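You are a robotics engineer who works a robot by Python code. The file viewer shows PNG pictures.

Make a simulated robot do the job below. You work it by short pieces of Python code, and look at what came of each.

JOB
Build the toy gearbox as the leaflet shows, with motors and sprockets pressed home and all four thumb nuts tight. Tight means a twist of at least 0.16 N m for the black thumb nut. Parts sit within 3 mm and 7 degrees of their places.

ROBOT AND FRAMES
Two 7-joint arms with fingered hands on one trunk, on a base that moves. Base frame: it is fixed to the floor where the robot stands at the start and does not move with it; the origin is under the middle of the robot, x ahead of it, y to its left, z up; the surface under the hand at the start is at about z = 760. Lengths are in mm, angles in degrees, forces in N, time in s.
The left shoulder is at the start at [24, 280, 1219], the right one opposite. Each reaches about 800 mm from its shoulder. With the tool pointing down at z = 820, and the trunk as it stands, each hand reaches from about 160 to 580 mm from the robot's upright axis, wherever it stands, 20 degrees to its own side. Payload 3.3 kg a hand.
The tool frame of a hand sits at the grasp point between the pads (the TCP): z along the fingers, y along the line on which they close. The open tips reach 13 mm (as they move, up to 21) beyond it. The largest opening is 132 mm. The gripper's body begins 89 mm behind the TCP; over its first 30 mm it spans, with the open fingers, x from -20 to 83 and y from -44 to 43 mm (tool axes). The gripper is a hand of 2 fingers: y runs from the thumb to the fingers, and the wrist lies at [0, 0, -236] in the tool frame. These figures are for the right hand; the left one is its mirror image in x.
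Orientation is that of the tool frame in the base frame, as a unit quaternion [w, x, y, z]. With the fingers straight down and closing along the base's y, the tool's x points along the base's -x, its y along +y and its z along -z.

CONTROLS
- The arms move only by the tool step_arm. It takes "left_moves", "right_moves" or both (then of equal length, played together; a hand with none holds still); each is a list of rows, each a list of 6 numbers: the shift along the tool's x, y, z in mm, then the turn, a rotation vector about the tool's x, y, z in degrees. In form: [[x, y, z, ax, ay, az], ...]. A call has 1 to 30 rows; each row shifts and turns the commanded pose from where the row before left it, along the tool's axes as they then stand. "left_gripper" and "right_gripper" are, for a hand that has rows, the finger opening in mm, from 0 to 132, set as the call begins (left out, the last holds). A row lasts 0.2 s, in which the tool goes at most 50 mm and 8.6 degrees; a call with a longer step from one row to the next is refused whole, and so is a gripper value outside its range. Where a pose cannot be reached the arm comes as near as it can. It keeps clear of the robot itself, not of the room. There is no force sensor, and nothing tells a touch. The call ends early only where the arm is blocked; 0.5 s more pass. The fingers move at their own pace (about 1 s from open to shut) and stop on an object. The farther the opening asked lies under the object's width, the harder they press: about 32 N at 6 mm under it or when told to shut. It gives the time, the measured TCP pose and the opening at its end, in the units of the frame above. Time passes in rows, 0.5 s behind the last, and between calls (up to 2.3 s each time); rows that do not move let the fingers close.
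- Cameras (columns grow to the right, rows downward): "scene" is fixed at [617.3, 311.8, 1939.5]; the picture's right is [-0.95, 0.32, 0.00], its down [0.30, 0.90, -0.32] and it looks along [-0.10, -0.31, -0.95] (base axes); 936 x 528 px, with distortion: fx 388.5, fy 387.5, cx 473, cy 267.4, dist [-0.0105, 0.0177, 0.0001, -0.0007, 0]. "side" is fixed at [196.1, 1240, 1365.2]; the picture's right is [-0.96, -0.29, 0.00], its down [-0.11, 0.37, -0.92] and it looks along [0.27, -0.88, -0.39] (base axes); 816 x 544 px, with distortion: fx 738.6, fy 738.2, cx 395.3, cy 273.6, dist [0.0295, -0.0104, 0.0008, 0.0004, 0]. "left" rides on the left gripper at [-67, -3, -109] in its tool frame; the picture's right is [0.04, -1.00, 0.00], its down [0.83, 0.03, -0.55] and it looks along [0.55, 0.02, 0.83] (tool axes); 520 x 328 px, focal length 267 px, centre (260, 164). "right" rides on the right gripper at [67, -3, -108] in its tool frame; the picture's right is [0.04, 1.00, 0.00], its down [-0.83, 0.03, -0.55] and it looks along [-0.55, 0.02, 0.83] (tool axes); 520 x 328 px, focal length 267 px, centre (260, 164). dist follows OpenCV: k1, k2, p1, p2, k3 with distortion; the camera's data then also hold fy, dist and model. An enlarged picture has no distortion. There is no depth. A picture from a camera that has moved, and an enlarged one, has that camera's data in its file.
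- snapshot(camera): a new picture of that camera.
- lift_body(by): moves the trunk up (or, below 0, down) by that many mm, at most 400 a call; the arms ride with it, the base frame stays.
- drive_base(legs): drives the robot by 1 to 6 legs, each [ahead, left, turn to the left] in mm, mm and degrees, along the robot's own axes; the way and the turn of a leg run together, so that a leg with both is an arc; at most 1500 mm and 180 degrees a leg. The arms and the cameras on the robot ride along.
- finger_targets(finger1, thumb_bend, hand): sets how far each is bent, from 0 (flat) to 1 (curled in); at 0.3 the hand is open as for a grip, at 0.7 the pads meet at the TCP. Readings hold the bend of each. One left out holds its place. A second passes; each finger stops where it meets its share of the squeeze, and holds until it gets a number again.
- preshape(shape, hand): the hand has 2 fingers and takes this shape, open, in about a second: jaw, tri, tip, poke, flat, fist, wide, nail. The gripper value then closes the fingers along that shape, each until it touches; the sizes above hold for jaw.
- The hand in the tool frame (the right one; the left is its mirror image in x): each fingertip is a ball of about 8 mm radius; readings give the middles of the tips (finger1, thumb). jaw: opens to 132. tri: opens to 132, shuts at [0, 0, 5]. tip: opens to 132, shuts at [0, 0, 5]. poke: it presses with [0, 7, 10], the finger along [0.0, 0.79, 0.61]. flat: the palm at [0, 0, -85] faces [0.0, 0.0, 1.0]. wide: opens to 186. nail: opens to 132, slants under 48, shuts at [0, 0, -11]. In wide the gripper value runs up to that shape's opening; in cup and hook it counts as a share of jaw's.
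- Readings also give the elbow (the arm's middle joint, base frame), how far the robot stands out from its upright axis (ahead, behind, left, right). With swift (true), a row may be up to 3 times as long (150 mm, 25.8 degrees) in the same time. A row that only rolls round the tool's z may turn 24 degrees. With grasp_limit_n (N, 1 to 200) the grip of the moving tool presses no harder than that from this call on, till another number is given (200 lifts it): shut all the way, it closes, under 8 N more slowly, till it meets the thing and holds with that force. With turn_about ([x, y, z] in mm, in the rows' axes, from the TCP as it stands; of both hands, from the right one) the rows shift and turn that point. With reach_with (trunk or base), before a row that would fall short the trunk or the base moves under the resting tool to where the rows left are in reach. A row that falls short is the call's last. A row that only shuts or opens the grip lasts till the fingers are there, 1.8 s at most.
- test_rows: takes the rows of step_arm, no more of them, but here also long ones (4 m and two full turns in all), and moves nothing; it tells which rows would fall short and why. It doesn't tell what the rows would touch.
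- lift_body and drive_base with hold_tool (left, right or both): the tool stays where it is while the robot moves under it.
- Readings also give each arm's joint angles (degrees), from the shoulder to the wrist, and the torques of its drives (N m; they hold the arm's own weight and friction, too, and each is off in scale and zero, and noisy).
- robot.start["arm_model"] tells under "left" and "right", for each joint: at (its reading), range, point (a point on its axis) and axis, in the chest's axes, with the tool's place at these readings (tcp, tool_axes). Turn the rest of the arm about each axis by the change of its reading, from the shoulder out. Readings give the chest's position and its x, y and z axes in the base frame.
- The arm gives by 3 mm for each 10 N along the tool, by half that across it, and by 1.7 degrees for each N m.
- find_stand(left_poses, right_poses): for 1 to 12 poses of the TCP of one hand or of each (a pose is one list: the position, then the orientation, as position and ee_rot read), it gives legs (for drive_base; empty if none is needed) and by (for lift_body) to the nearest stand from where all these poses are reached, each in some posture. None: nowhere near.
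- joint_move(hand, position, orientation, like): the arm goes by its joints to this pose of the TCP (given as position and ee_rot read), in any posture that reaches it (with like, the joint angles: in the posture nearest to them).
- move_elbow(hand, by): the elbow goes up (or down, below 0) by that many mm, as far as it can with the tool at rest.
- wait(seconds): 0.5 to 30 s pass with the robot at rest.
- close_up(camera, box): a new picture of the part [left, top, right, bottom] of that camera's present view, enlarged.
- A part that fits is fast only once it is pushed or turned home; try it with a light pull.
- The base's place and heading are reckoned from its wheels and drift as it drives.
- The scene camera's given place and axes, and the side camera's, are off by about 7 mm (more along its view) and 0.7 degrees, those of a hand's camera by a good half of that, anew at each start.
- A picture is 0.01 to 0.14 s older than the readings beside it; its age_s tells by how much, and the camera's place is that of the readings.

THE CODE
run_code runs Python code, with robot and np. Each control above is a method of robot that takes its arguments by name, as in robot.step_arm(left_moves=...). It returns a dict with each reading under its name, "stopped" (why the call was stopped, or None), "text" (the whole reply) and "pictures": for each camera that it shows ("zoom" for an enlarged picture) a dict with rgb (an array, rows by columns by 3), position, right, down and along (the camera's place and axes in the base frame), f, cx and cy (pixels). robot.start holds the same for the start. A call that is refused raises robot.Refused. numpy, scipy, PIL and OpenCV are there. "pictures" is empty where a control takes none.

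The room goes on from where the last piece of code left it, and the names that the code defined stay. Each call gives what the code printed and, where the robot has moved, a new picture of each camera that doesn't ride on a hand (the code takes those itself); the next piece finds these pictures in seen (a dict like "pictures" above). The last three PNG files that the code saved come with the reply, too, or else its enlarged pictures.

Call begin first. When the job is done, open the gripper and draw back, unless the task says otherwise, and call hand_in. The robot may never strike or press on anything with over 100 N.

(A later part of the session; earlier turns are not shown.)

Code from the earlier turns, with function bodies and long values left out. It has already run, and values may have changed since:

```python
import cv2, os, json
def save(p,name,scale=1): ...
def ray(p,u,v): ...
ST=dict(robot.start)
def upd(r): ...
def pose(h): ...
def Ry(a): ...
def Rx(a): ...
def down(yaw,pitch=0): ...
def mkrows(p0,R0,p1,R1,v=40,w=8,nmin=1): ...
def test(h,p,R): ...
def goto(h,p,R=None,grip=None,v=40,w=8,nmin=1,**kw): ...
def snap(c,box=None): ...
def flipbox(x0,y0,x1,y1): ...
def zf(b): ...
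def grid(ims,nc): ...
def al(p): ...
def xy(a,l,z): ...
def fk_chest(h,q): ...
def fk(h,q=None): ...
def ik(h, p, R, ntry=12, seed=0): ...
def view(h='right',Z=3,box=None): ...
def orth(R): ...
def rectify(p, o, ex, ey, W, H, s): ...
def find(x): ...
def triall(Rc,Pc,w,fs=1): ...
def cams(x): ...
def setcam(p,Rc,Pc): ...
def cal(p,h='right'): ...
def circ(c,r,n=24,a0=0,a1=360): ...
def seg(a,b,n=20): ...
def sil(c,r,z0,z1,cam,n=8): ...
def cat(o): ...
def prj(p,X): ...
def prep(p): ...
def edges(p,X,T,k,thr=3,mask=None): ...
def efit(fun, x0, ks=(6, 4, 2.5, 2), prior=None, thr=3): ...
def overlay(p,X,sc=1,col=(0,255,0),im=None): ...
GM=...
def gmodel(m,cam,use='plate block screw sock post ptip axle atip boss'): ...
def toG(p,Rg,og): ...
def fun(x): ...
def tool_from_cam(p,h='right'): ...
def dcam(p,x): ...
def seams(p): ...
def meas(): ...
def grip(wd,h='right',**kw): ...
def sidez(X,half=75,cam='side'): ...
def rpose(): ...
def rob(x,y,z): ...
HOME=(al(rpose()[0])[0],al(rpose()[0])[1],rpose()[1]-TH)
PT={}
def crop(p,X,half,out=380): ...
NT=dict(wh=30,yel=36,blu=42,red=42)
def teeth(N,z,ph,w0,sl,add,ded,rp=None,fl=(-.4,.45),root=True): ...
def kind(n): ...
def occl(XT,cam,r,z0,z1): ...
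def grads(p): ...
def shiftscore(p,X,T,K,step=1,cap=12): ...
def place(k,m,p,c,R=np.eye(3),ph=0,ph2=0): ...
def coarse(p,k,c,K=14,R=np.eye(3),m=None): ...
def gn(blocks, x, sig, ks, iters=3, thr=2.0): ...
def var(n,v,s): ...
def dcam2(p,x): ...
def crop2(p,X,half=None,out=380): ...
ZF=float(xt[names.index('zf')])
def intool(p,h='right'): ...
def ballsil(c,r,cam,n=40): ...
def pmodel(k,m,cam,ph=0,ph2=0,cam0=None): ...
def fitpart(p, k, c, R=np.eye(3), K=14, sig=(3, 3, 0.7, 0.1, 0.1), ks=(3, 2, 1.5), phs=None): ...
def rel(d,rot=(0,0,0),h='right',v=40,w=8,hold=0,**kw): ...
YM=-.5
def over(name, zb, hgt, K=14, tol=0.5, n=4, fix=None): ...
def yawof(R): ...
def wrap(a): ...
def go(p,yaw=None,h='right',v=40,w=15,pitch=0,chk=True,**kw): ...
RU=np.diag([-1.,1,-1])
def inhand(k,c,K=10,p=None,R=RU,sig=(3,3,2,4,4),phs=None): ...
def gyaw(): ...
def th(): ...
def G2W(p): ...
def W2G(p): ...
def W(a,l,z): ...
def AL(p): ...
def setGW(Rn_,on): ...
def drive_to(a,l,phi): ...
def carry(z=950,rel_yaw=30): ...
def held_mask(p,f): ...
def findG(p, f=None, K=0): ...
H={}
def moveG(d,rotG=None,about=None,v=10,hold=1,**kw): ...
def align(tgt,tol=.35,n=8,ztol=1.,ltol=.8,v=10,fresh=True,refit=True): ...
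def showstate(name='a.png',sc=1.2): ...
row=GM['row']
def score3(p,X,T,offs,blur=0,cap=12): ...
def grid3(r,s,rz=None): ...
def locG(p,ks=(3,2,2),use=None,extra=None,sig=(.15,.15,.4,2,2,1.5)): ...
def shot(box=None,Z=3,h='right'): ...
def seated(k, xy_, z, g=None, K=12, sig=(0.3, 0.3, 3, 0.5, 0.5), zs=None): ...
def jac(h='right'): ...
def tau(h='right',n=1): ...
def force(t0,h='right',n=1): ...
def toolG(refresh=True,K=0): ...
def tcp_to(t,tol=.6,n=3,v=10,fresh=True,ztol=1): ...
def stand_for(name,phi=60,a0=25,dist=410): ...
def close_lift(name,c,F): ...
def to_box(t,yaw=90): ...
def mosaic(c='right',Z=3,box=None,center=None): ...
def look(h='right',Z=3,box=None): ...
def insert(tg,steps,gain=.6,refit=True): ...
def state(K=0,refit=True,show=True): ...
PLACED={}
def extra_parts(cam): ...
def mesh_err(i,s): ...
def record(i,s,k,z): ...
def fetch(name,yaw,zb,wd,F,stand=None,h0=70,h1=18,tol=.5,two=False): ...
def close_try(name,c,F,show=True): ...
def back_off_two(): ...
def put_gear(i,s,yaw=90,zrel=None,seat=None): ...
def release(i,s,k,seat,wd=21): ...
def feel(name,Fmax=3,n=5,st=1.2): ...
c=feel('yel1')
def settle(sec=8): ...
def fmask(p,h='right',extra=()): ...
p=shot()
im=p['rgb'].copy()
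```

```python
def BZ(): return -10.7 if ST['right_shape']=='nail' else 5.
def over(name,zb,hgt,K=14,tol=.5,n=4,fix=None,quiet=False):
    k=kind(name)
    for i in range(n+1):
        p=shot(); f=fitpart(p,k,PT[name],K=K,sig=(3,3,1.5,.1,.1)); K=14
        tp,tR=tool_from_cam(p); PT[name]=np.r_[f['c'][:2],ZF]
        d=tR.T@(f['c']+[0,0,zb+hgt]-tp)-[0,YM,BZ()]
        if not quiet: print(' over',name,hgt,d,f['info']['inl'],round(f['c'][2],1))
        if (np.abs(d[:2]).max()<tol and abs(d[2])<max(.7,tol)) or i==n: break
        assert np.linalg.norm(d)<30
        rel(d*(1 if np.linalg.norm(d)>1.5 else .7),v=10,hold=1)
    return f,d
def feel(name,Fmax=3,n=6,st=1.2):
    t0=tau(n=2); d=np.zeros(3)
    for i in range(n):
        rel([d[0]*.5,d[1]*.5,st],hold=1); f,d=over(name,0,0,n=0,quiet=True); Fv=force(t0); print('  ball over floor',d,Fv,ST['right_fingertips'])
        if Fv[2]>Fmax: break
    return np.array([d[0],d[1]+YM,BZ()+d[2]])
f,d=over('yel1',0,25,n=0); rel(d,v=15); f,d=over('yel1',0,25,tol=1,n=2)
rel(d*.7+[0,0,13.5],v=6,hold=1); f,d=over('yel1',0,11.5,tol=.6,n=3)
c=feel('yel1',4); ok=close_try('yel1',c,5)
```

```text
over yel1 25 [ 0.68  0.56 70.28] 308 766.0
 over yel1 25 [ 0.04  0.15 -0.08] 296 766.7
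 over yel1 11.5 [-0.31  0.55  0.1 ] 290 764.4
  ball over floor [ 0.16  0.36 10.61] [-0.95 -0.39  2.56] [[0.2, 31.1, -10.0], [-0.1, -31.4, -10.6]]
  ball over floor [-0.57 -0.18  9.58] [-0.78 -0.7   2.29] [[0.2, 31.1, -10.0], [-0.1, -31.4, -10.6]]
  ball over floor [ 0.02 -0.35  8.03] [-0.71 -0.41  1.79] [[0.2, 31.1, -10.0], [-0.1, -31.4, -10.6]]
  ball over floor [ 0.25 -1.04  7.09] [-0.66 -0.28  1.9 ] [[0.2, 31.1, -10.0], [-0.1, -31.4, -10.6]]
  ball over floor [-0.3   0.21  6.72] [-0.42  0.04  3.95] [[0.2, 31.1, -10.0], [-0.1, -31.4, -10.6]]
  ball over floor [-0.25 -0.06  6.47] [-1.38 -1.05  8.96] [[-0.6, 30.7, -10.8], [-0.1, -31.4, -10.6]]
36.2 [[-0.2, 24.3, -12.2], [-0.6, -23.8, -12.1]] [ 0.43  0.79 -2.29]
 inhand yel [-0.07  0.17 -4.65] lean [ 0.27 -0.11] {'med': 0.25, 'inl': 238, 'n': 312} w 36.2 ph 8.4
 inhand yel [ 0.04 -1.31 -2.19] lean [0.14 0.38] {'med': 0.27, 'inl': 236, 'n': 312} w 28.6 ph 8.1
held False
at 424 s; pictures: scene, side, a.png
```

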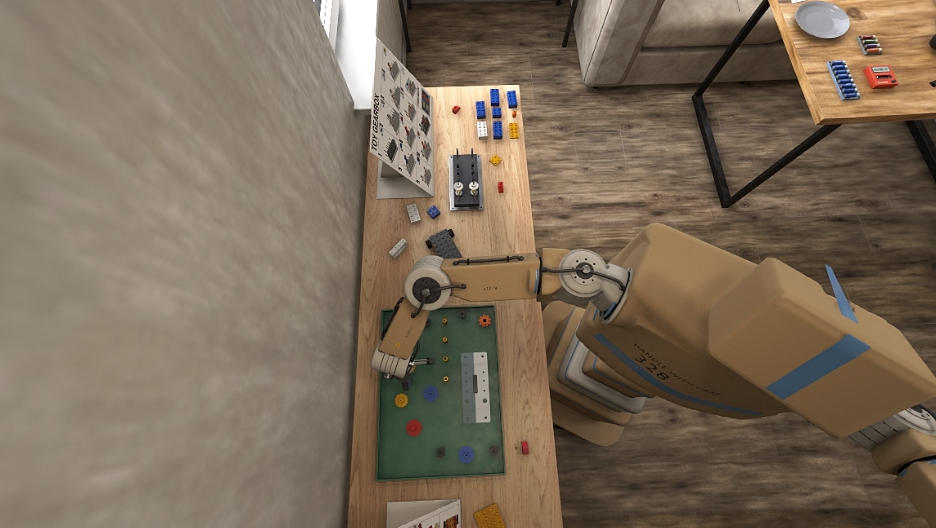

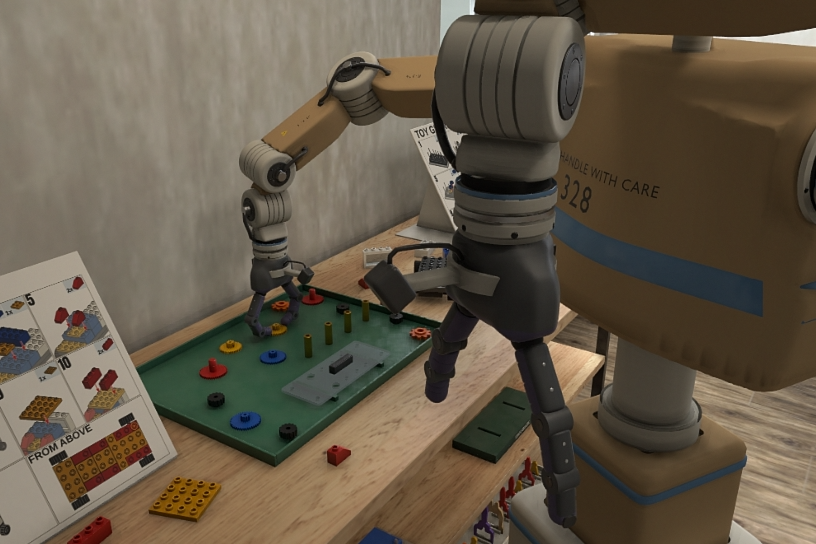

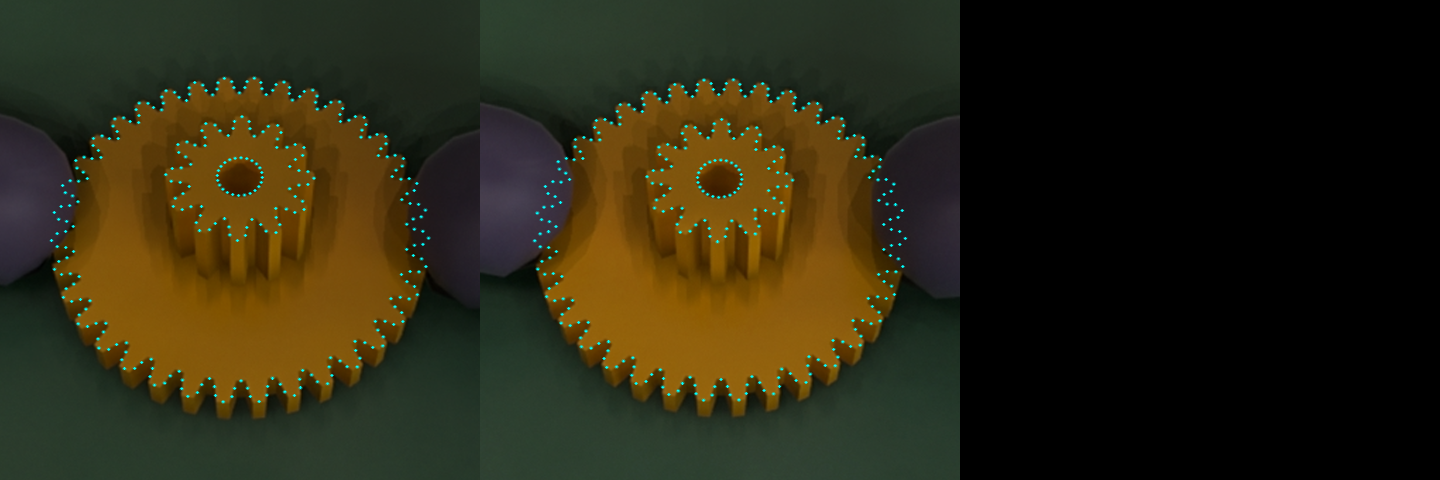

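```python
hs=[H['f']]; print(ST['right_fingertips'])
for i in range(2):
    rel([0,0,-3],v=2,hold=3); hs.append(inhand('yel',hs[-1]['c'],K=25,sig=(3,3,2,4,4))); print(ST['right_fingertips'])
    if abs(hs[-1]['c'][2]-hs[-2]['c'][2])>1.5: break
H['f']=hs[-1]; save(grid([crop2(h['p'],h['X'],half=200,out=480) for h in hs],3),'a.png')
```

```text
[[-0.2, 22.2, -11.0], [-0.7, -24.8, -10.5]]
 inhand yel [-0.04 -1.   -1.83] lean [0.36 1.24] {'med': 0.25, 'inl': 224, 'n': 312} w 28.6 ph 8.1
[[-0.4, 21.5, -10.0], [-0.7, -24.8, -10.5]]
 inhand yel [-0.02 -1.09 -1.91] lean [0.34 0.83] {'med': 0.26, 'inl': 224, 'n': 312} w 28.5 ph 8.1
[[-0.1, 21.5, -10.3], [-0.7, -24.8, -10.5]]
at 426 s; pictures: scene, side, a.png
```

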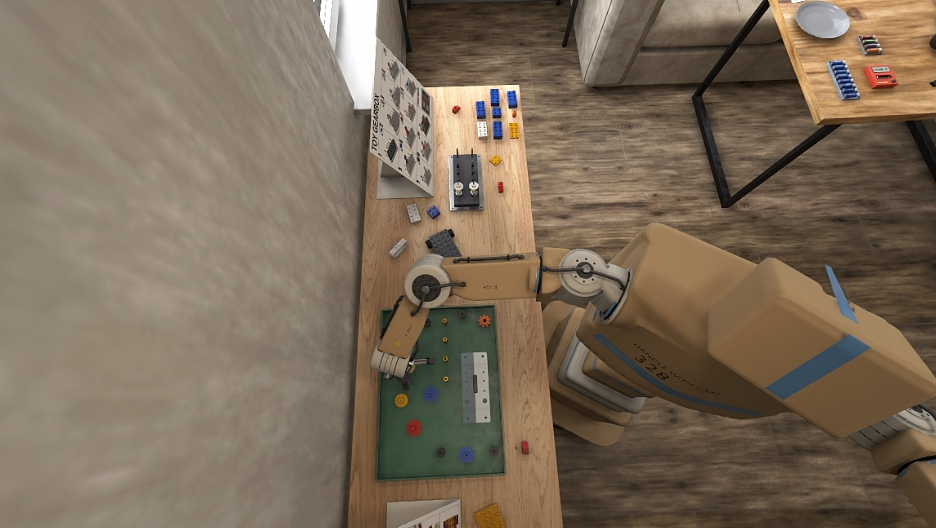

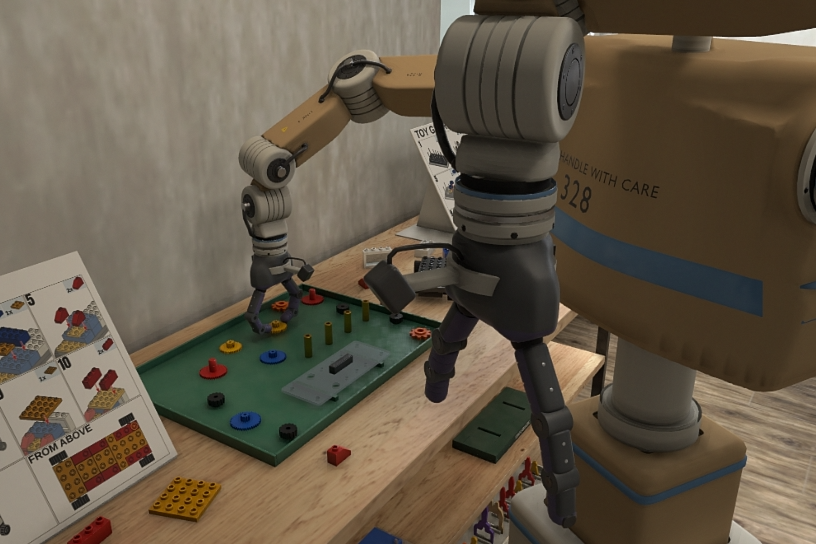

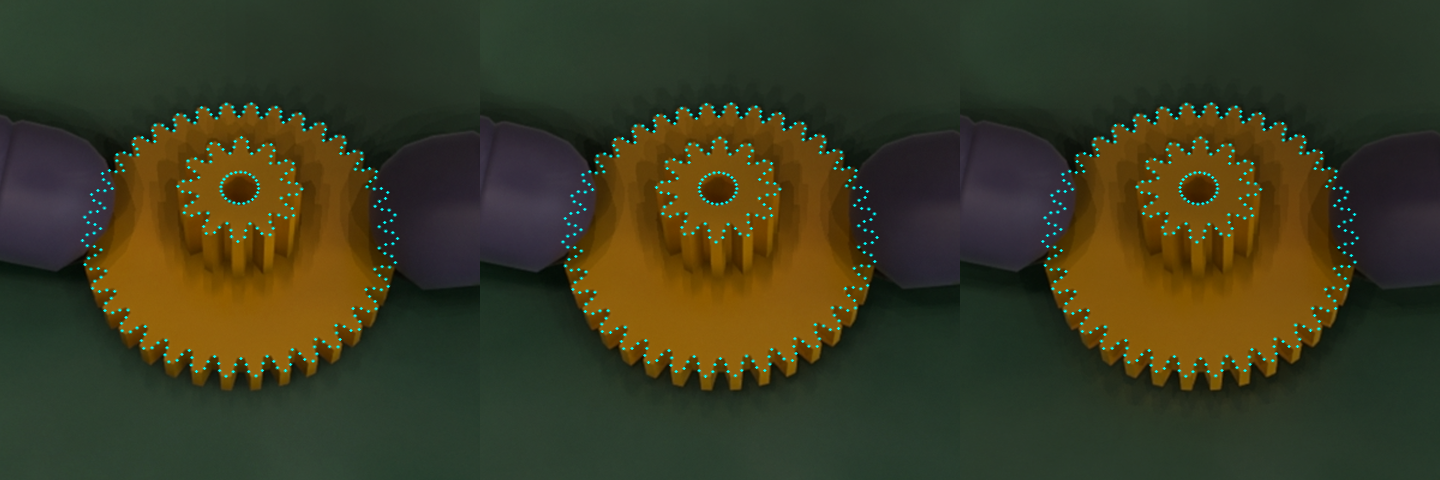

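```python
def shake():
    a=H['f']; rows=[[0,0,-10,0,0,0],[0,0,10,0,0,0],[10,0,0,0,0,0],[-10,0,0,0,0,0],[0,0,0,0,0,8],[0,0,0,0,0,-8],[0,0,-10,0,0,0],[0,0,10,0,0,0],[0,6,0,0,0,0],[0,-6,0,0,0,0]]*2+[[0]*6]
    upd(robot.step_arm(right_moves=rows)); b=inhand(a['k'],a['c'],K=25,R=RU,sig=(3,3,1,4,4)); H['f']=b
    ok=abs(b['c'][2]-a['c'][2])<.45 and np.linalg.norm(b['c']-a['c'])<1 and b['info']['inl']>.7*a['info']['inl']; print('stable',ok,ST['right_fingertips']); return ok
ok=shake() and shake()
save(crop2(H['f']['p'],H['f']['X'],half=200,out=480),'a.png')
```

```text
inhand yel [-0.02 -1.17 -1.88] lean [0.32 0.5 ] {'med': 0.26, 'inl': 223, 'n': 312} w 28.5 ph 8.1
stable True [[-0.1, 21.5, -10.3], [-0.7, -24.8, -10.5]]
 inhand yel [-0.04 -1.16 -1.84] lean [0.34 0.46] {'med': 0.26, 'inl': 224, 'n': 312} w 28.5 ph 8.1
stable True [[-0.1, 21.5, -10.3], [-0.7, -24.8, -10.5]]
at 435 s; pictures: scene, side, a.png
```

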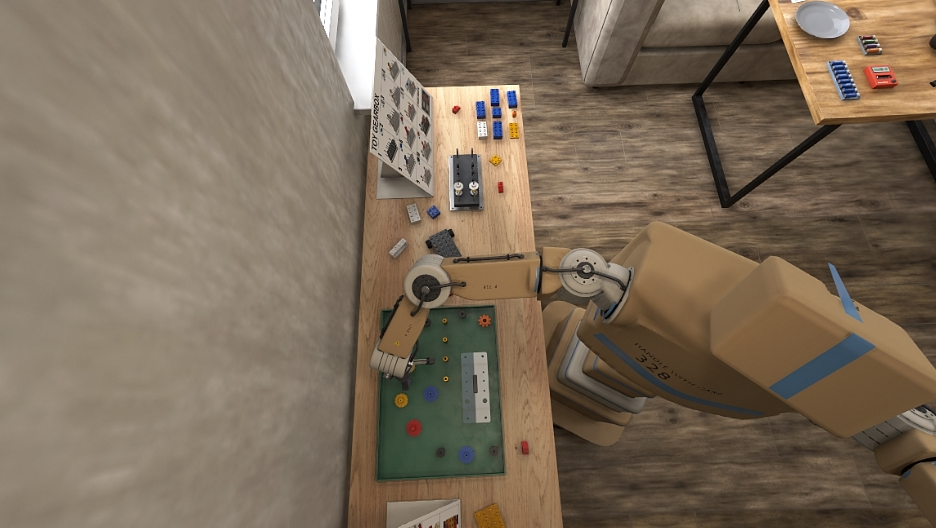

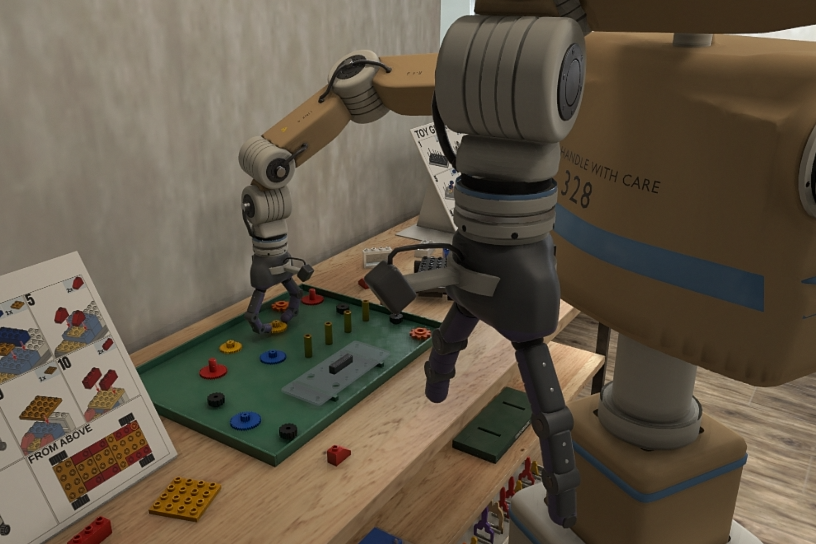

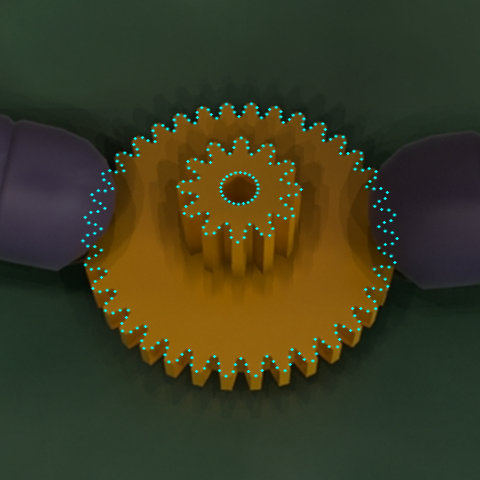

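```python
q=intool(H['f']['shot'])
for u,v in[(916,470),(99,426)]:
    o,d=ray(q,u,v); print([o+d*(x_-o[0])/d[0] for x_ in(8,10)])
full=intool(look()); save(full['rgb'][::-1,::-1],'a.png',.7)
```

```text
[array([  8.  ,  50.37, -20.23]), array([ 10.  ,  48.26, -23.58])]
[array([  8.  , -52.75, -18.19]), array([ 10.  , -50.83, -21.62])]
at 435 s; pictures: a.png
```

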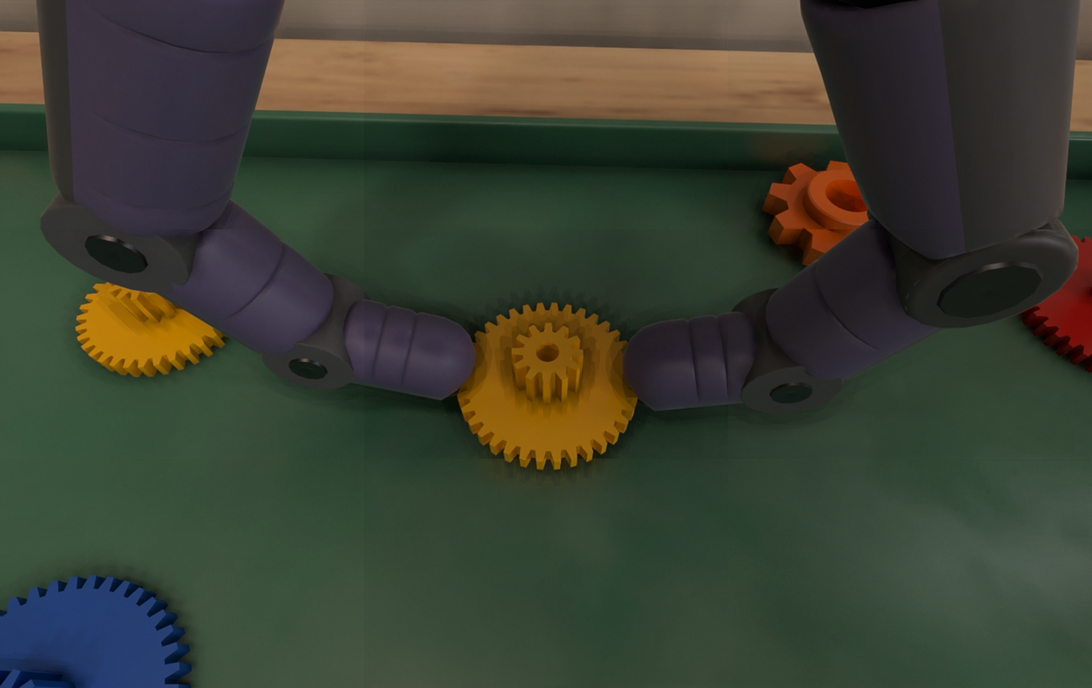

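```python
def obstacles(skip=None,extra=()):
    O=[]
    for s in(-1,1):
        for i in(1,2,3,4):
            if (i,s)!=skip: O+=[[s*row,GM['y%d'%i],z,2] for z in np.arange(800,833.1,1.5)]
            if (i,s) in PLACED or (i,s) in extra:
                k=['wh','yel','blu','red'][i-1]; z=803+5.45*(i-1); R_=NT[k]/2+1
                for r_,zz in[(R_,z+3.6),(R_-3,z+3.6),(R_-6,z+3.6),(7,z+12.6)]+([(6,z+26),(6,z+20)] if i==4 else []): O+=[list(a)+[0] for a in circ([s*row,GM['y%d'%i],zz],r_,40)[0]]
        for y in(GM['yPL'],GM['yPR']): O+=[[s*row,y,z,3] for z in np.arange(800,838,1.5)]
        O+=[list(a)+[0] for a in circ([s*row,GM['yM'],808],6,12)[0]]
    return np.array(O)
def clearance(O,tcp,yaw,yb,shape='nail'):
    R=down(yaw); best=1e9
    for s in(1,-1):
        if shape=='nail': b=np.array([0,s*yb+YM,-10.7]); k1=b+[0,s*19.5,-10]; k2=np.array([0,s*(.6*yb+47),-46])
        elif s==1: b=np.array([0,yb+YM,5]); k1=b+[0,19-.1*yb,-14]; k2=np.array([0,.6*yb+45,-38])
        else: b=np.array([0,-yb+YM,5]); k1=b+[0,-13+.15*yb,-19]; k2=np.array([0,-(.6*yb+33),-46])
        for a,c,r in[(b,k1,8.3),(k1,k1+1e-3,10.5),(k1,k2,9),(k2,k2+1e-3,13)]:
            a=tcp+R@a; c=tcp+R@c; t=np.clip((O[:,:3]-a)@(c-a)/((c-a)@(c-a)),0,1)
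            best=min(best,(np.linalg.norm(O[:,:3]-(a+t[:,None]*(c-a)),axis=1)-O[:,3]-r).min())
    return best
for i,s,zb,yb in[(2,1,809.5,23),(2,-1,809.5,23),(3,1,815,26),(3,-1,815,26)]:
    O=obstacles((i,s),extra=[(j,t) for j in range(1,i) for t in(-1,1)]+[(i,-s)])
    print(i,s,{y:round(min(clearance(O,np.array([s*row,GM['y%d'%i],z-1.9]),y,b) for z in(zb,zb+8,zb+16) for b in(yb,yb+5)),1) for y in range(35,150,5)})
```

```text
2 1 {35: np.float64(-0.7), 40: np.float64(1.1), 45: np.float64(2.9), 50: np.float64(3.1), 55: np.float64(-1.0), 60: np.float64(-4.7), 65: np.float64(-6.2), 70: np.float64(-3.9), 75: np.float64(-1.0), 80: np.float64(-3.4), 85: np.float64(-7.1), 90: np.float64(-10.8), 95: np.float64(-7.1), 100: np.float64(-3.4), 105: np.float64(-1.0), 110: np.float64(-1.1), 115: np.float64(-4.3), 120: np.float64(-4.9), 125: np.float64(-2.4), 130: np.float64(1.5), 135: np.float64(3.3), 140: np.float64(1.4), 145: np.float64(-0.5)}
2 -1 {35: np.float64(-0.7), 40: np.float64(1.1), 45: np.float64(2.9), 50: np.float64(1.3), 55: np.float64(-2.7), 60: np.float64(-5.5), 65: np.float64(-4.8), 70: np.float64(-1.4), 75: np.float64(-1.1), 80: np.float64(-3.6), 85: np.float64(-7.6), 90: np.float64(-10.7), 95: np.float64(-7.6), 100: np.float64(-3.6), 105: np.float64(-1.1), 110: np.float64(-4.3), 115: np.float64(-6.8), 120: np.float64(-5.2), 125: np.float64(-1.3), 130: np.float64(2.6), 135: np.float64(3.3), 140: np.float64(1.4), 145: np.float64(-0.5)}
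3 1 {35: np.float64(1.1), 40: np.float64(3.1), 45: np.float64(3.5), 50: np.float64(0.5), 55: np.float64(-3.0), 60: np.float64(-5.1), 65: np.float64(-4.6), 70: np.float64(-1.8), 75: np.float64(-1.9), 80: np.float64(-3.7), 85: np.float64(-8.0), 90: np.float64(-11.6), 95: np.float64(-8.0), 100: np.float64(-3.7), 105: np.float64(-1.9), 110: np.float64(-1.9), 115: np.float64(-4.6), 120: np.float64(-5.1), 125: np.float64(-3.0), 130: np.float64(0.5), 135: np.float64(3.6), 140: np.float64(3.4), 145: np.float64(1.3)}
3 -1 {35: np.float64(1.1), 40: np.float64(3.1), 45: np.float64(3.5), 50: np.float64(0.1), 55: np.float64(-3.7), 60: np.float64(-6.1), 65: np.float64(-5.5), 70: np.float64(-2.5), 75: np.float64(-1.8), 80: np.float64(-3.6), 85: np.float64(-8.0), 90: np.float64(-11.5), 95: np.float64(-8.0), 100: np.float64(-3.6), 105: np.float64(-1.8), 110: np.float64(-2.4), 115: np.float64(-5.5), 120: np.float64(-6.1), 125: np.float64(-3.7), 130: np.float64(0.1), 135: np.float64(3.6), 140: np.float64(3.4), 145: np.float64(1.3)}
at 435 s; pictures: none, as the robot has not moved
```

```python
def lift_check(dz=50):
    a=H['f']; rel([0,0,-dz],v=8); b=inhand(a['k'],a['c'],sig=(3,3,.4,4,4)); assert b['info']['inl']>.6*a['info']['inl'],'lost'; H['f']=b
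def to_box(t,yaw=90,z=None):
    carry(); drive_to(*HOME); go(G2W([t[0]*.5,min(max(t[1],-20),20),z or 888+H['f']['c'][2]]),gyaw()+yaw); n0=H['f']['info']['inl']; state(K=70)
    assert H['f']['info']['inl']>.5*n0,'lost'
def put_gear(i,s,yaw=90,zrel=None,seat=None):
    tg=np.array([s*row,GM['y%d'%i]]); k=H['f']['k']; ztip=GM['zA4'] if i==4 else GM['zA']
    e=mesh_err(i,s); ycur=yawof(H['g']['tR']); P=360/NT[k]; y=ycur+e; y+=P*np.round((yaw-y)/P); print('yaw',y)
    go(G2W([*tg,pose('right')[0][2]]),gyaw()+y); state()
    align([*tg,ztip+12],tol=1.5,ztol=2,fresh=False); e=mesh_err(i,s); print('mesh',e)
    if abs(e)>.4: moveG([0,0,0],[0,0,e]); state()
    align([*tg,ztip+2],tol=.35,ztol=.9,fresh=False); print('mesh',mesh_err(i,s))
    t0=tau(); ok=insert(tg,(H['c'][2]-ztip+1.8,3)); print(force(t0))
    if not ok: showstate(); return False
    while ok and H['c'][2]>zrel+.9:
        dz=H['c'][2]-zrel; lim=7 if H['c'][2]>seat+14 else 3.5; ok=insert(tg,(dz/np.ceil(dz/lim),)); Fv=force(t0)
        if Fv[2]>5: print('force',Fv); ok=False
    print('mesh',mesh_err(i,s),force(t0))
    if not ok: showstate()
    return ok
lift_check(); to_box([row,GM['y2']],46)
ok=put_gear(2,1,46,810,808.5); showstate(sc=.8)
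```

```text
inhand yel [-0.04 -1.16 -1.8 ] lean [0.29 0.48] {'med': 0.24, 'inl': 234, 'n': 312} w 28.5 ph 8.1
stand [  25.16 -117.66] 17.0
 G search [-0.04 -3.88  0.  ] -0.6 482
  part [ 14.46  18.2  890.02] lean [0.15 0.71] | hand [-0.18 -1.29 -1.78] tcp [ 13.4   18.95 888.24] fit 216 247 0.17 w 28.5
yaw 48.24782834471177
  part [ 26.42  10.72 888.48] lean [0.15 0.02] | hand [-0.19 -1.31 -1.78] tcp [ 25.32  11.46 886.71] fit 215 244 0.15 w 28.5
  part [ 24.84  15.9  845.06] lean [0.18 0.09] | hand [-0.2  -1.32 -1.77] tcp [ 23.71  16.64 843.29] fit 233 219 0.19 w 28.5
mesh 0.43620395206468743
  part [ 24.94  16.49 845.58] lean [0.3  0.08] | hand [-0.2  -1.31 -1.76] tcp [ 23.82  17.21 843.82] fit 228 216 0.19 w 28.5
  part [ 24.68  14.86 836.58] lean [0.21 0.07] | hand [-0.23 -1.33 -1.74] tcp [ 23.53  15.57 834.84] fit 228 224 0.21 w 28.5
  part [ 25.17  15.7  836.63] lean [0.13 0.11] | hand [-0.23 -1.34 -1.74] tcp [ 24.01  16.42 834.9 ] fit 232 220 0.22 w 28.5
  part [ 25.49  14.92 837.32] lean [0.22 0.01] | hand [-0.22 -1.32 -1.75] tcp [ 24.35  15.64 835.58] fit 233 223 0.21 w 28.5
  part [ 25.52  14.8  837.47] lean [0.26 0.02] | hand [-0.22 -1.31 -1.75] tcp [ 24.39  15.51 835.73] fit 230 223 0.2 w 28.5
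  part [ 25.48  14.86 837.43] lean [ 0.28 -0.02] | hand [-0.22 -1.3  -1.75] tcp [ 24.35  15.56 835.69] fit 228 226 0.19 w 28.5
  part [ 24.8   14.81 836.3 ] lean [0.21 0.07] | hand [-0.22 -1.32 -1.74] tcp [ 23.66  15.52 834.56] fit 229 223 0.23 w 28.5
  part [ 25.12  15.21 836.93] lean [0.25 0.02] | hand [-0.22 -1.31 -1.75] tcp [ 23.99  15.92 835.19] fit 232 222 0.19 w 28.5
mesh -0.1012281530708492
  part [ 25.26  15.26 833.08] lean [0.42 0.15] | hand [-0.21 -1.34 -1.78] tcp [ 24.11  16.   831.31] fit 224 223 0.21 w 28.4
  part [ 25.19  15.23 829.81] lean [0.42 0.29] | hand [-0.14 -1.39 -1.81] tcp [ 24.05  16.04 828.01] fit 225 221 0.24 w 28.4
[-0.8  -0.58 -0.49]
  part [ 25.06  14.66 823.85] lean [0.34 0.04] | hand [ 0.4  -1.26 -1.64] tcp [ 24.38  15.81 822.21] fit 232 230 0.25 w 28.4
  part [ 25.18  15.19 816.3 ] lean [0.46 0.17] | hand [ 0.33 -1.34 -1.55] tcp [ 24.39  16.33 814.75] fit 208 205 0.28 w 28.4
  part [ 25.25  15.13 813.68] lean [0.53 0.12] | hand [ 0.36 -1.32 -1.54] tcp [ 24.49  16.27 812.15] fit 206 205 0.31 w 28.4
  part [ 25.2   15.21 811.18] lean [0.52 0.11] | hand [ 0.37 -1.31 -1.54] tcp [ 24.46  16.36 809.65] fit 186 203 0.31 w 28.4
  part [ 25.18  15.22 809.72] lean [0.55 0.13] | hand [ 0.38 -1.32 -1.54] tcp [ 24.44  16.39 808.19] fit 194 207 0.31 w 28.4
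mesh 0.0681565200546288 [-1.87 -1.1   1.52]
at 460 s; pictures: scene, side, a.png
```

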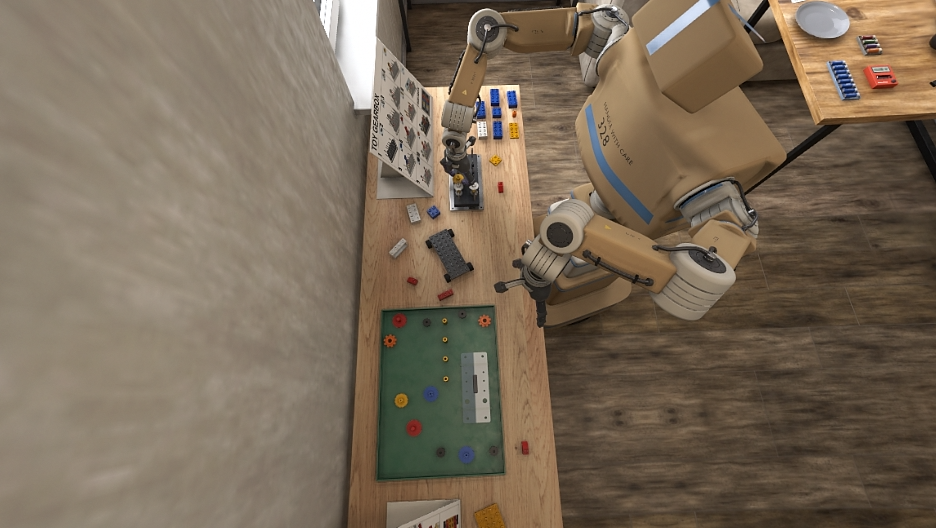

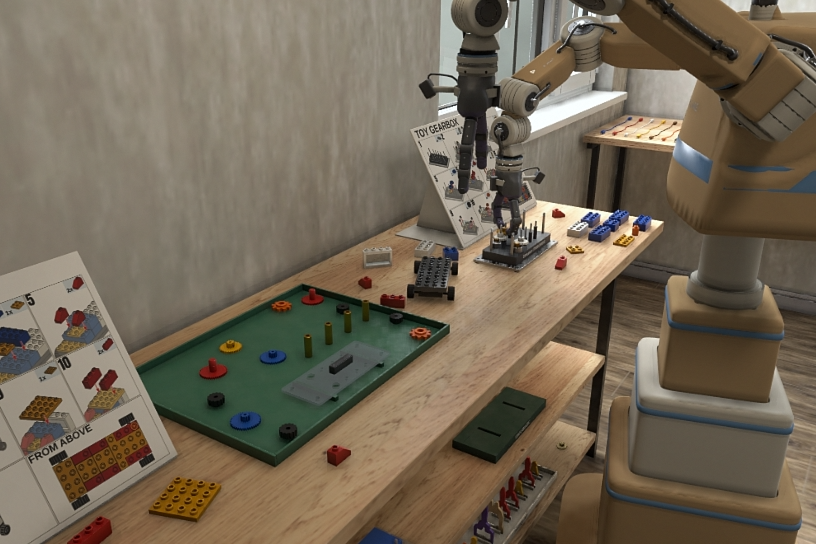

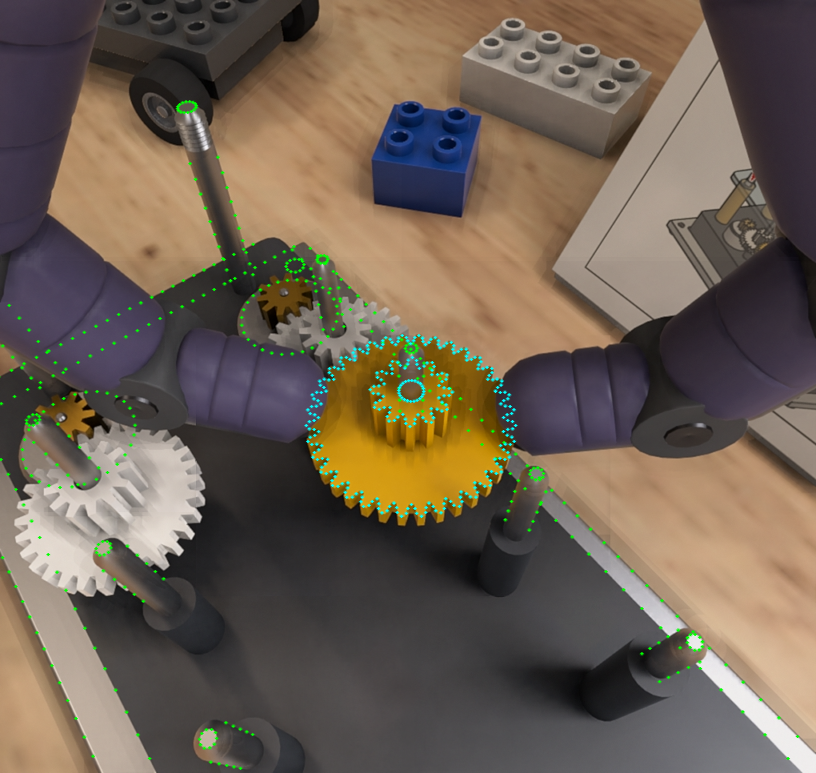

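```python
f=release(2,1,'yel',808.5,wd=39); im1=crop2(f['p'],f['X'],half=230,out=480)
def nail_fetch(name,yaw,wd=46,F=5,two=False,stand=None,lift=True):
    k=kind(name)
    if stand!='here':
        st=stand or stand_for(name,60,28); carry()
        if two: drive_to(st[0],st[1]-220,st[2]); go(PT[name]+W(0,-220,0)-W(0,0,0)+[0,0,100],th()+yaw)
        drive_to(*st)
    if ST['right_shape']!='nail': upd(robot.preshape(shape='nail',hand='right'))
    grip(wd,grasp_limit_n=F); go(PT[name]+[0,0,70],th()+yaw); print(ST['right_joint angles'],ST['right_fingertips'])
    old=PT[name].copy(); f,d=over(name,0,25,K=60,n=0); print(' shift',PT[name]-old); assert np.linalg.norm(d[:2])<15
    rel([d[0],d[1],0]); rel([0,0,d[2]],v=15); f,d=over(name,0,25,tol=1.2,n=2)
    rel(d*.7+[0,0,15],v=6,hold=1); f,d=over(name,0,10,tol=.6,n=3)
    c=feel(name,4.5); t0=tau(); grip(0,grasp_limit_n=F); print(ST['right_grip_width'],ST['right_fingertips'])
    hs=[inhand(k,[c[0],YM,c[2]],K=14,sig=(3,3,1,2,2))]
    for dz in(5,4):
        rel([0,0,-dz],v=2,hold=3); hs.append(inhand(k,hs[-1]['c'],K=25,sig=(3,3,2,4,4)))
    H['f']=hs[-1]; H['ims']=[crop2(h['p'],h['X'],half=220,out=480) for h in hs[::2]]
    return abs(hs[2]['c'][2]-hs[1]['c'][2])<1 and hs[2]['c'][2]<-.5 and shake()
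ok=nail_fetch('yel2',0); print(ok); save(grid([im1]+H['ims'],3),'a.png')
```

```text
seated yel [ 25.05  15.18 808.72] tilt [-0.35  0.3 ] ph 6.5 19.4 {'med': 0.29, 'inl': 251, 'n': 312} G 262
stand [ 31.48 467.  ] 59.0
[101.2, 69.5, -125.6, 78.1, -64.9, 8.2, 68.7] [[0.0, 30.6, -11.0], [0.2, -31.4, -11.1]]
 over yel2 25 [ 1.14  2.64 57.16] 308 766.2
 shift [0.48 1.79 0.  ]
 over yel2 25 [ 0.47 -1.55 -0.16] 299 764.8
 over yel2 25 [-0.76  0.26 -0.19] 295 765.5
 over yel2 10 [-0.51  0.88 -1.06] 295 765.0
 over yel2 10 [ 0.18 -0.11  0.14] 288 765.8
  ball over floor [ 0.8  -0.43  9.12] [ 0.26 -0.25 -0.31] [[0.0, 30.6, -11.0], [0.2, -31.4, -11.1]]
  ball over floor [0.82 0.42 7.59] [-0.92 -0.36  2.66] [[0.0, 30.6, -11.0], [0.2, -31.4, -11.1]]
  ball over floor [ 0.3  -0.07  7.05] [-0.41 -0.79  3.27] [[0.0, 30.6, -11.0], [0.2, -31.4, -11.1]]
  ball over floor [-0.58 -0.44  6.76] [ 0.78 -0.    2.92] [[0.0, 30.6, -11.0], [0.2, -31.4, -11.1]]
  ball over floor [-0.32  0.62  5.86] [-1.49 -1.28  5.94] [[-0.6, 26.6, -12.0], [-0.4, -29.6, -11.9]]
32.2 [[-0.3, 22.7, -10.5], [-1.0, -25.3, -11.5]]
 inhand yel [-0.09 -1.28 -4.46] lean [-0.03 -0.05] {'med': 0.23, 'inl': 235, 'n': 312} w 32.2 ph 8.9
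 inhand yel [-0.19 -1.66 -2.69] lean [ 0.11 -0.04] {'med': 0.23, 'inl': 231, 'n': 312} w 29.6 ph 6.5
 inhand yel [-0.2  -1.65 -2.67] lean [ 0.11 -0.04] {'med': 0.22, 'inl': 223, 'n': 312} w 29.6 ph 6.4
 inhand yel [-0.21 -1.63 -2.59] lean [ 0.16 -0.03] {'med': 0.26, 'inl': 226, 'n': 312} w 29.5 ph 6.3
stable True [[-0.1, 22.2, -11.6], [0.3, -23.8, -10.5]]
True
at 489 s; pictures: scene, side, a.png
```

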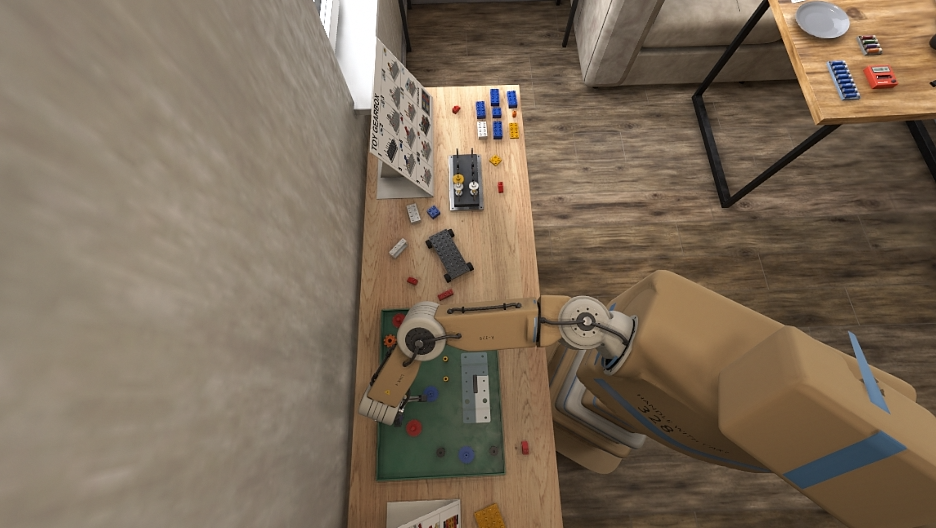

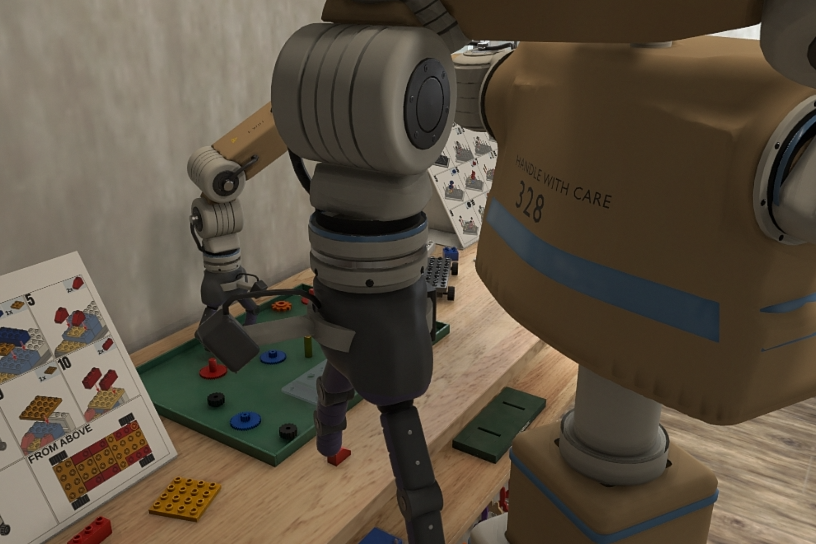

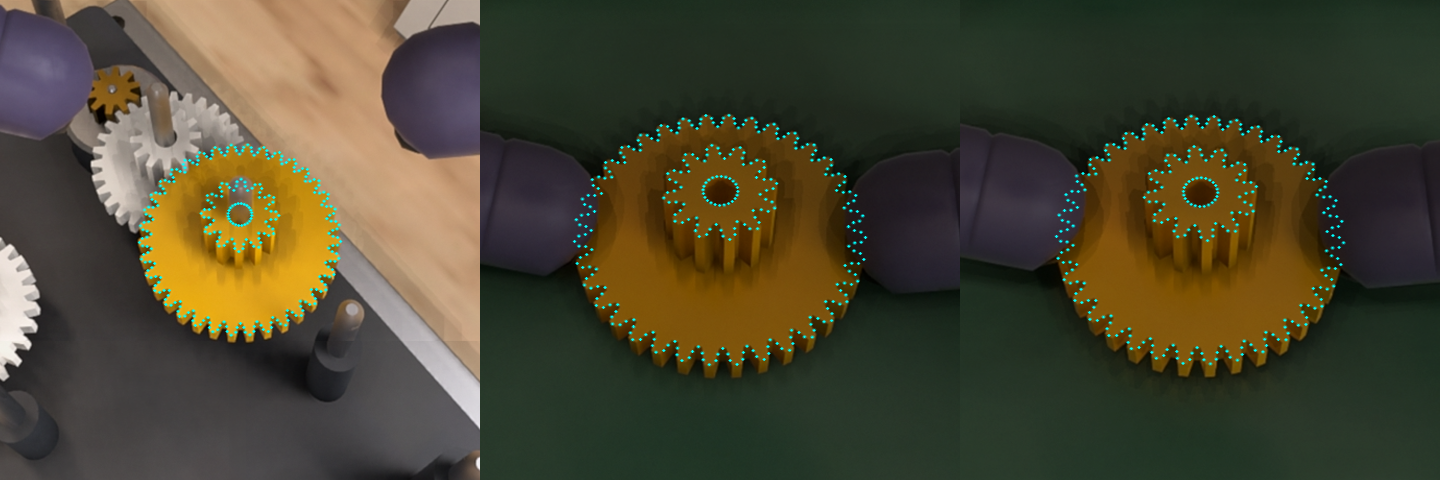

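```python
def state(K=0,refit=True,show=True):
    p=shot(); h=H['f']
    if refit:
        h=fitpart(intool(p),h['k'],h['c'],h['R'],6,(2,2,H.get('zs',.15),3,3)); H['f']=h
    g=findG(p,h,K); H['g']=g; H['p']=p
    c=g['tp']+g['tR']@h['c']; ax=g['tR']@h['R'][:,2]; H['c']=c; H['ax']=ax
    e=g['tR']@h['R']@[np.cos(np.radians(h['ph'])),np.sin(np.radians(h['ph'])),0]; H['ph']=np.degrees(np.arctan2(e[1],e[0]))
    if show: print(' %.1f %.1f %.1f lean %.1f %.1f hand %.1f %.1f %.1f fit %d/%d'%(*c,*np.degrees(ax[:2]),*h['c'],h['info']['inl'],g['info']['inl']))
    return c,ax,g
lift_check(); to_box([-row,GM['y2']],45)
ok=put_gear(2,-1,45,810,808.5)
if ok: f=release(2,-1,'yel',808.5,wd=39)
```

```text
inhand yel [-0.24 -1.6  -2.54] lean [0.22 0.01] {'med': 0.2, 'inl': 226, 'n': 312} w 29.5 ph 6.1
stand [  33.4  -121.97] 16.7
 G search [-1.99 -5.62  0.  ] -0.3 438
 -11.3 19.9 886.6 lean -0.0 0.1 hand -0.3 -1.9 -2.3 fit 221/236
yaw 45.07560034120592
 -23.8 12.0 886.5 lean -0.2 -0.3 hand -0.4 -1.9 -2.2 fit 218/228
 -24.5 16.0 846.3 lean 0.1 -0.2 hand -0.5 -1.9 -2.2 fit 213/221
mesh 0.12470507107649098
 -25.8 15.0 836.8 lean -0.1 -0.2 hand -0.5 -1.9 -2.2 fit 221/219
 -25.0 15.2 837.4 lean -0.0 -0.2 hand -0.5 -1.9 -2.3 fit 222/217
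mesh 0.1252729069013796
 -25.0 14.9 832.3 lean -0.1 -0.2 hand -0.5 -1.9 -2.3 fit 225/213
 -25.1 14.7 829.2 lean -0.3 -0.2 hand -0.5 -1.9 -2.3 fit 224/219
[0.26 0.66 1.29]
 -25.0 15.0 823.4 lean -0.3 -0.0 hand -0.5 -1.8 -2.3 fit 227/220
 -24.9 15.0 816.1 lean -0.5 0.5 hand -0.1 -1.6 -2.2 fit 208/221
 -24.9 15.0 813.1 lean -0.5 0.5 hand -0.1 -1.7 -2.2 fit 202/213
 -24.9 15.2 809.8 lean -0.7 0.3 hand -0.1 -1.7 -2.2 fit 189/205
mesh 1.1312048817569078 [-0.84 -0.4   0.8 ]
 seated yel [-25.11  15.07 809.26] tilt [ 0.1  -0.09] ph 0.3 23.2 {'med': 0.23, 'inl': 246, 'n': 312} G 252
at 513 s; pictures: scene, side, a.png
```

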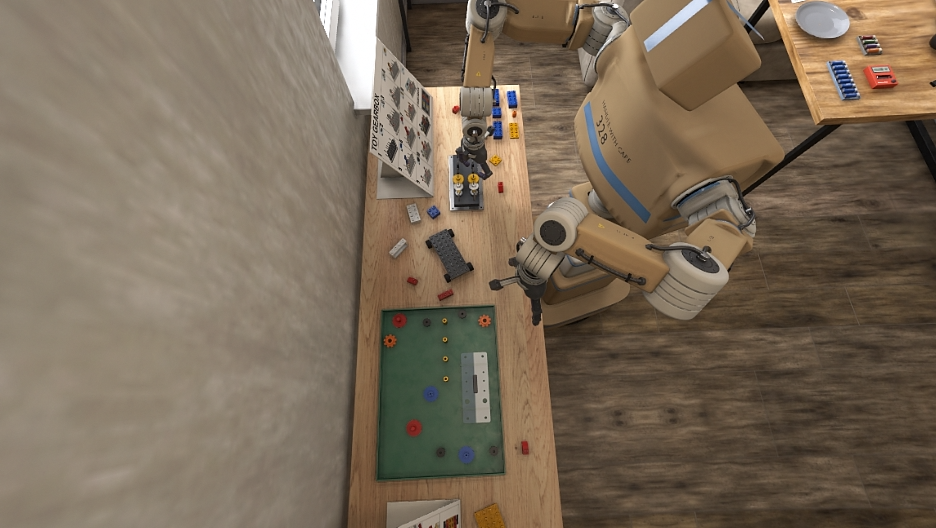

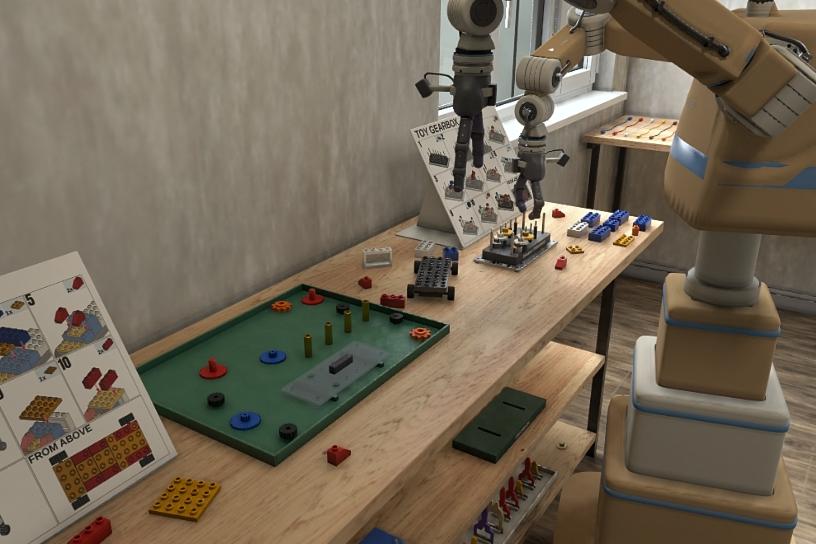

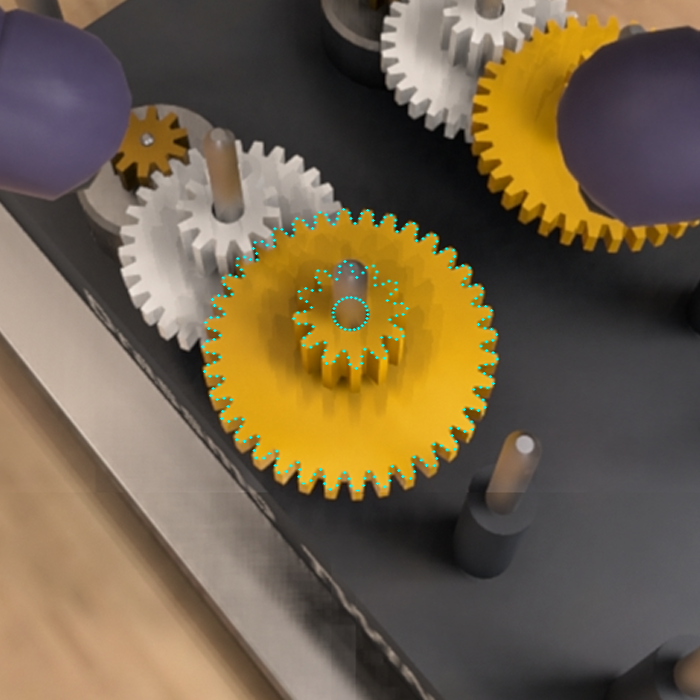

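```python
ok=nail_fetch('blu1',45,wd=48); print(ok); save(grid(H['ims'],2),'b.png')
if ok:
    lift_check(); to_box([row,GM['y3']],43)
    ok=put_gear(3,1,43,815.5,814.2)
    if ok: f=release(3,1,'blu',814.2,wd=44)
```

```text
stand [ 32.64 335.63] 59.3
[98.0, 52.8, -121.9, 86.2, -63.6, 5.5, 47.9] [[0.1, 32.2, -11.3], [0.6, -33.1, -10.3]]
 over blu1 25 [-0.34  0.48 57.84] 346 765.0
 shift [1.77 1.79 0.  ]
 over blu1 25 [-1.03 -0.57 -1.25] 340 766.2
 over blu1 25 [ 0.25  0.49 -0.08] 339 765.1
 over blu1 10 [-0.83 -0.05 -0.02] 339 766.1
 over blu1 10 [0.65 0.56 0.16] 334 764.8
 over blu1 10 [-0.38  0.12  0.2 ] 334 765.8
  ball over floor [-0.49  0.07  8.81] [-0.43  0.09 -0.49] [[0.1, 32.2, -11.3], [0.6, -33.1, -10.3]]
  ball over floor [ 0.25 -0.15  7.94] [-0.17 -0.21  0.91] [[0.1, 32.2, -11.3], [0.6, -33.1, -10.3]]
  ball over floor [0.   0.33 7.  ] [-1.44 -0.29  5.92] [[0.1, 32.2, -11.3], [0.6, -33.1, -10.3]]
38.3 [[-0.3, 26.5, -11.3], [-0.1, -26.5, -11.0]]
 inhand blu [-0.2   0.01 -4.04] lean [0.08 0.04] {'med': 0.18, 'inl': 275, 'n': 348} w 38.3 ph 0.5
 inhand blu [-0.16 -0.35 -2.62] lean [0.58 0.23] {'med': 0.22, 'inl': 271, 'n': 348} w 35.5 ph 7.4
 inhand blu [-0.17 -0.35 -2.61] lean [0.62 0.25] {'med': 0.21, 'inl': 271, 'n': 348} w 35.5 ph 7.4
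 inhand blu [-0.19 -0.32 -2.51] lean [0.82 0.28] {'med': 0.24, 'inl': 269, 'n': 348} w 35.5 ph 7.2
stable True [[-0.3, 25.6, -10.9], [-0.1, -26.5, -11.0]]
True
 inhand blu [-0.21 -0.32 -2.43] lean [0.74 0.34] {'med': 0.27, 'inl': 259, 'n': 348} w 35.5 ph 7.1
stand [  26.04 -111.82] 17.2
 G search [ 2.04 -0.81  0.  ] 0 552
 9.5 -12.1 888.3 lean -0.6 -0.6 hand -0.0 -0.5 -2.0 fit 265/286
yaw 41.208858449427204
 26.0 -12.6 887.8 lean -0.5 -0.5 hand -0.1 -0.5 -1.9 fit 261/255
 25.0 -12.3 845.1 lean -0.6 -0.5 hand -0.1 -0.5 -1.9 fit 265/222
mesh 0.18422867964232825
 25.4 -10.8 836.9 lean -0.5 -0.6 hand -0.1 -0.5 -1.9 fit 267/204
 24.4 -12.7 837.5 lean -0.6 -0.6 hand -0.1 -0.5 -1.9 fit 263/224
 26.0 -12.4 837.1 lean -0.0 -0.1 hand -0.1 -0.5 -1.9 fit 260/211
 25.1 -12.0 837.5 lean -0.0 -0.1 hand -0.1 -0.5 -1.9 fit 262/220
mesh 0.21758154433391486
 25.0 -12.6 832.8 lean -0.0 -0.2 hand -0.1 -0.4 -1.9 fit 263/227
 24.7 -12.0 829.0 lean 0.1 -0.1 hand -0.1 -0.5 -1.9 fit 260/217
[ 1.01  0.77 -2.32]
 25.2 -12.1 822.8 lean 0.2 0.2 hand 0.0 -0.4 -1.9 fit 260/188
 25.1 -12.0 820.1 lean 0.2 0.1 hand 0.0 -0.4 -1.9 fit 247/185
 25.1 -12.0 818.4 lean 0.2 0.1 hand 0.0 -0.4 -1.9 fit 244/184
 24.9 -12.0 814.6 lean 0.0 0.0 hand -0.0 -0.5 -1.9 fit 237/187
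mesh 0.27441846592526975 [0.11 0.14 0.64]
 seated blu [ 24.9  -11.95 814.37] tilt [-0.07  0.09] ph 2.6 12.3 {'med': 0.26, 'inl': 297, 'n': 348} G 261
at 562 s; pictures: scene, side, b.png, a.png
```

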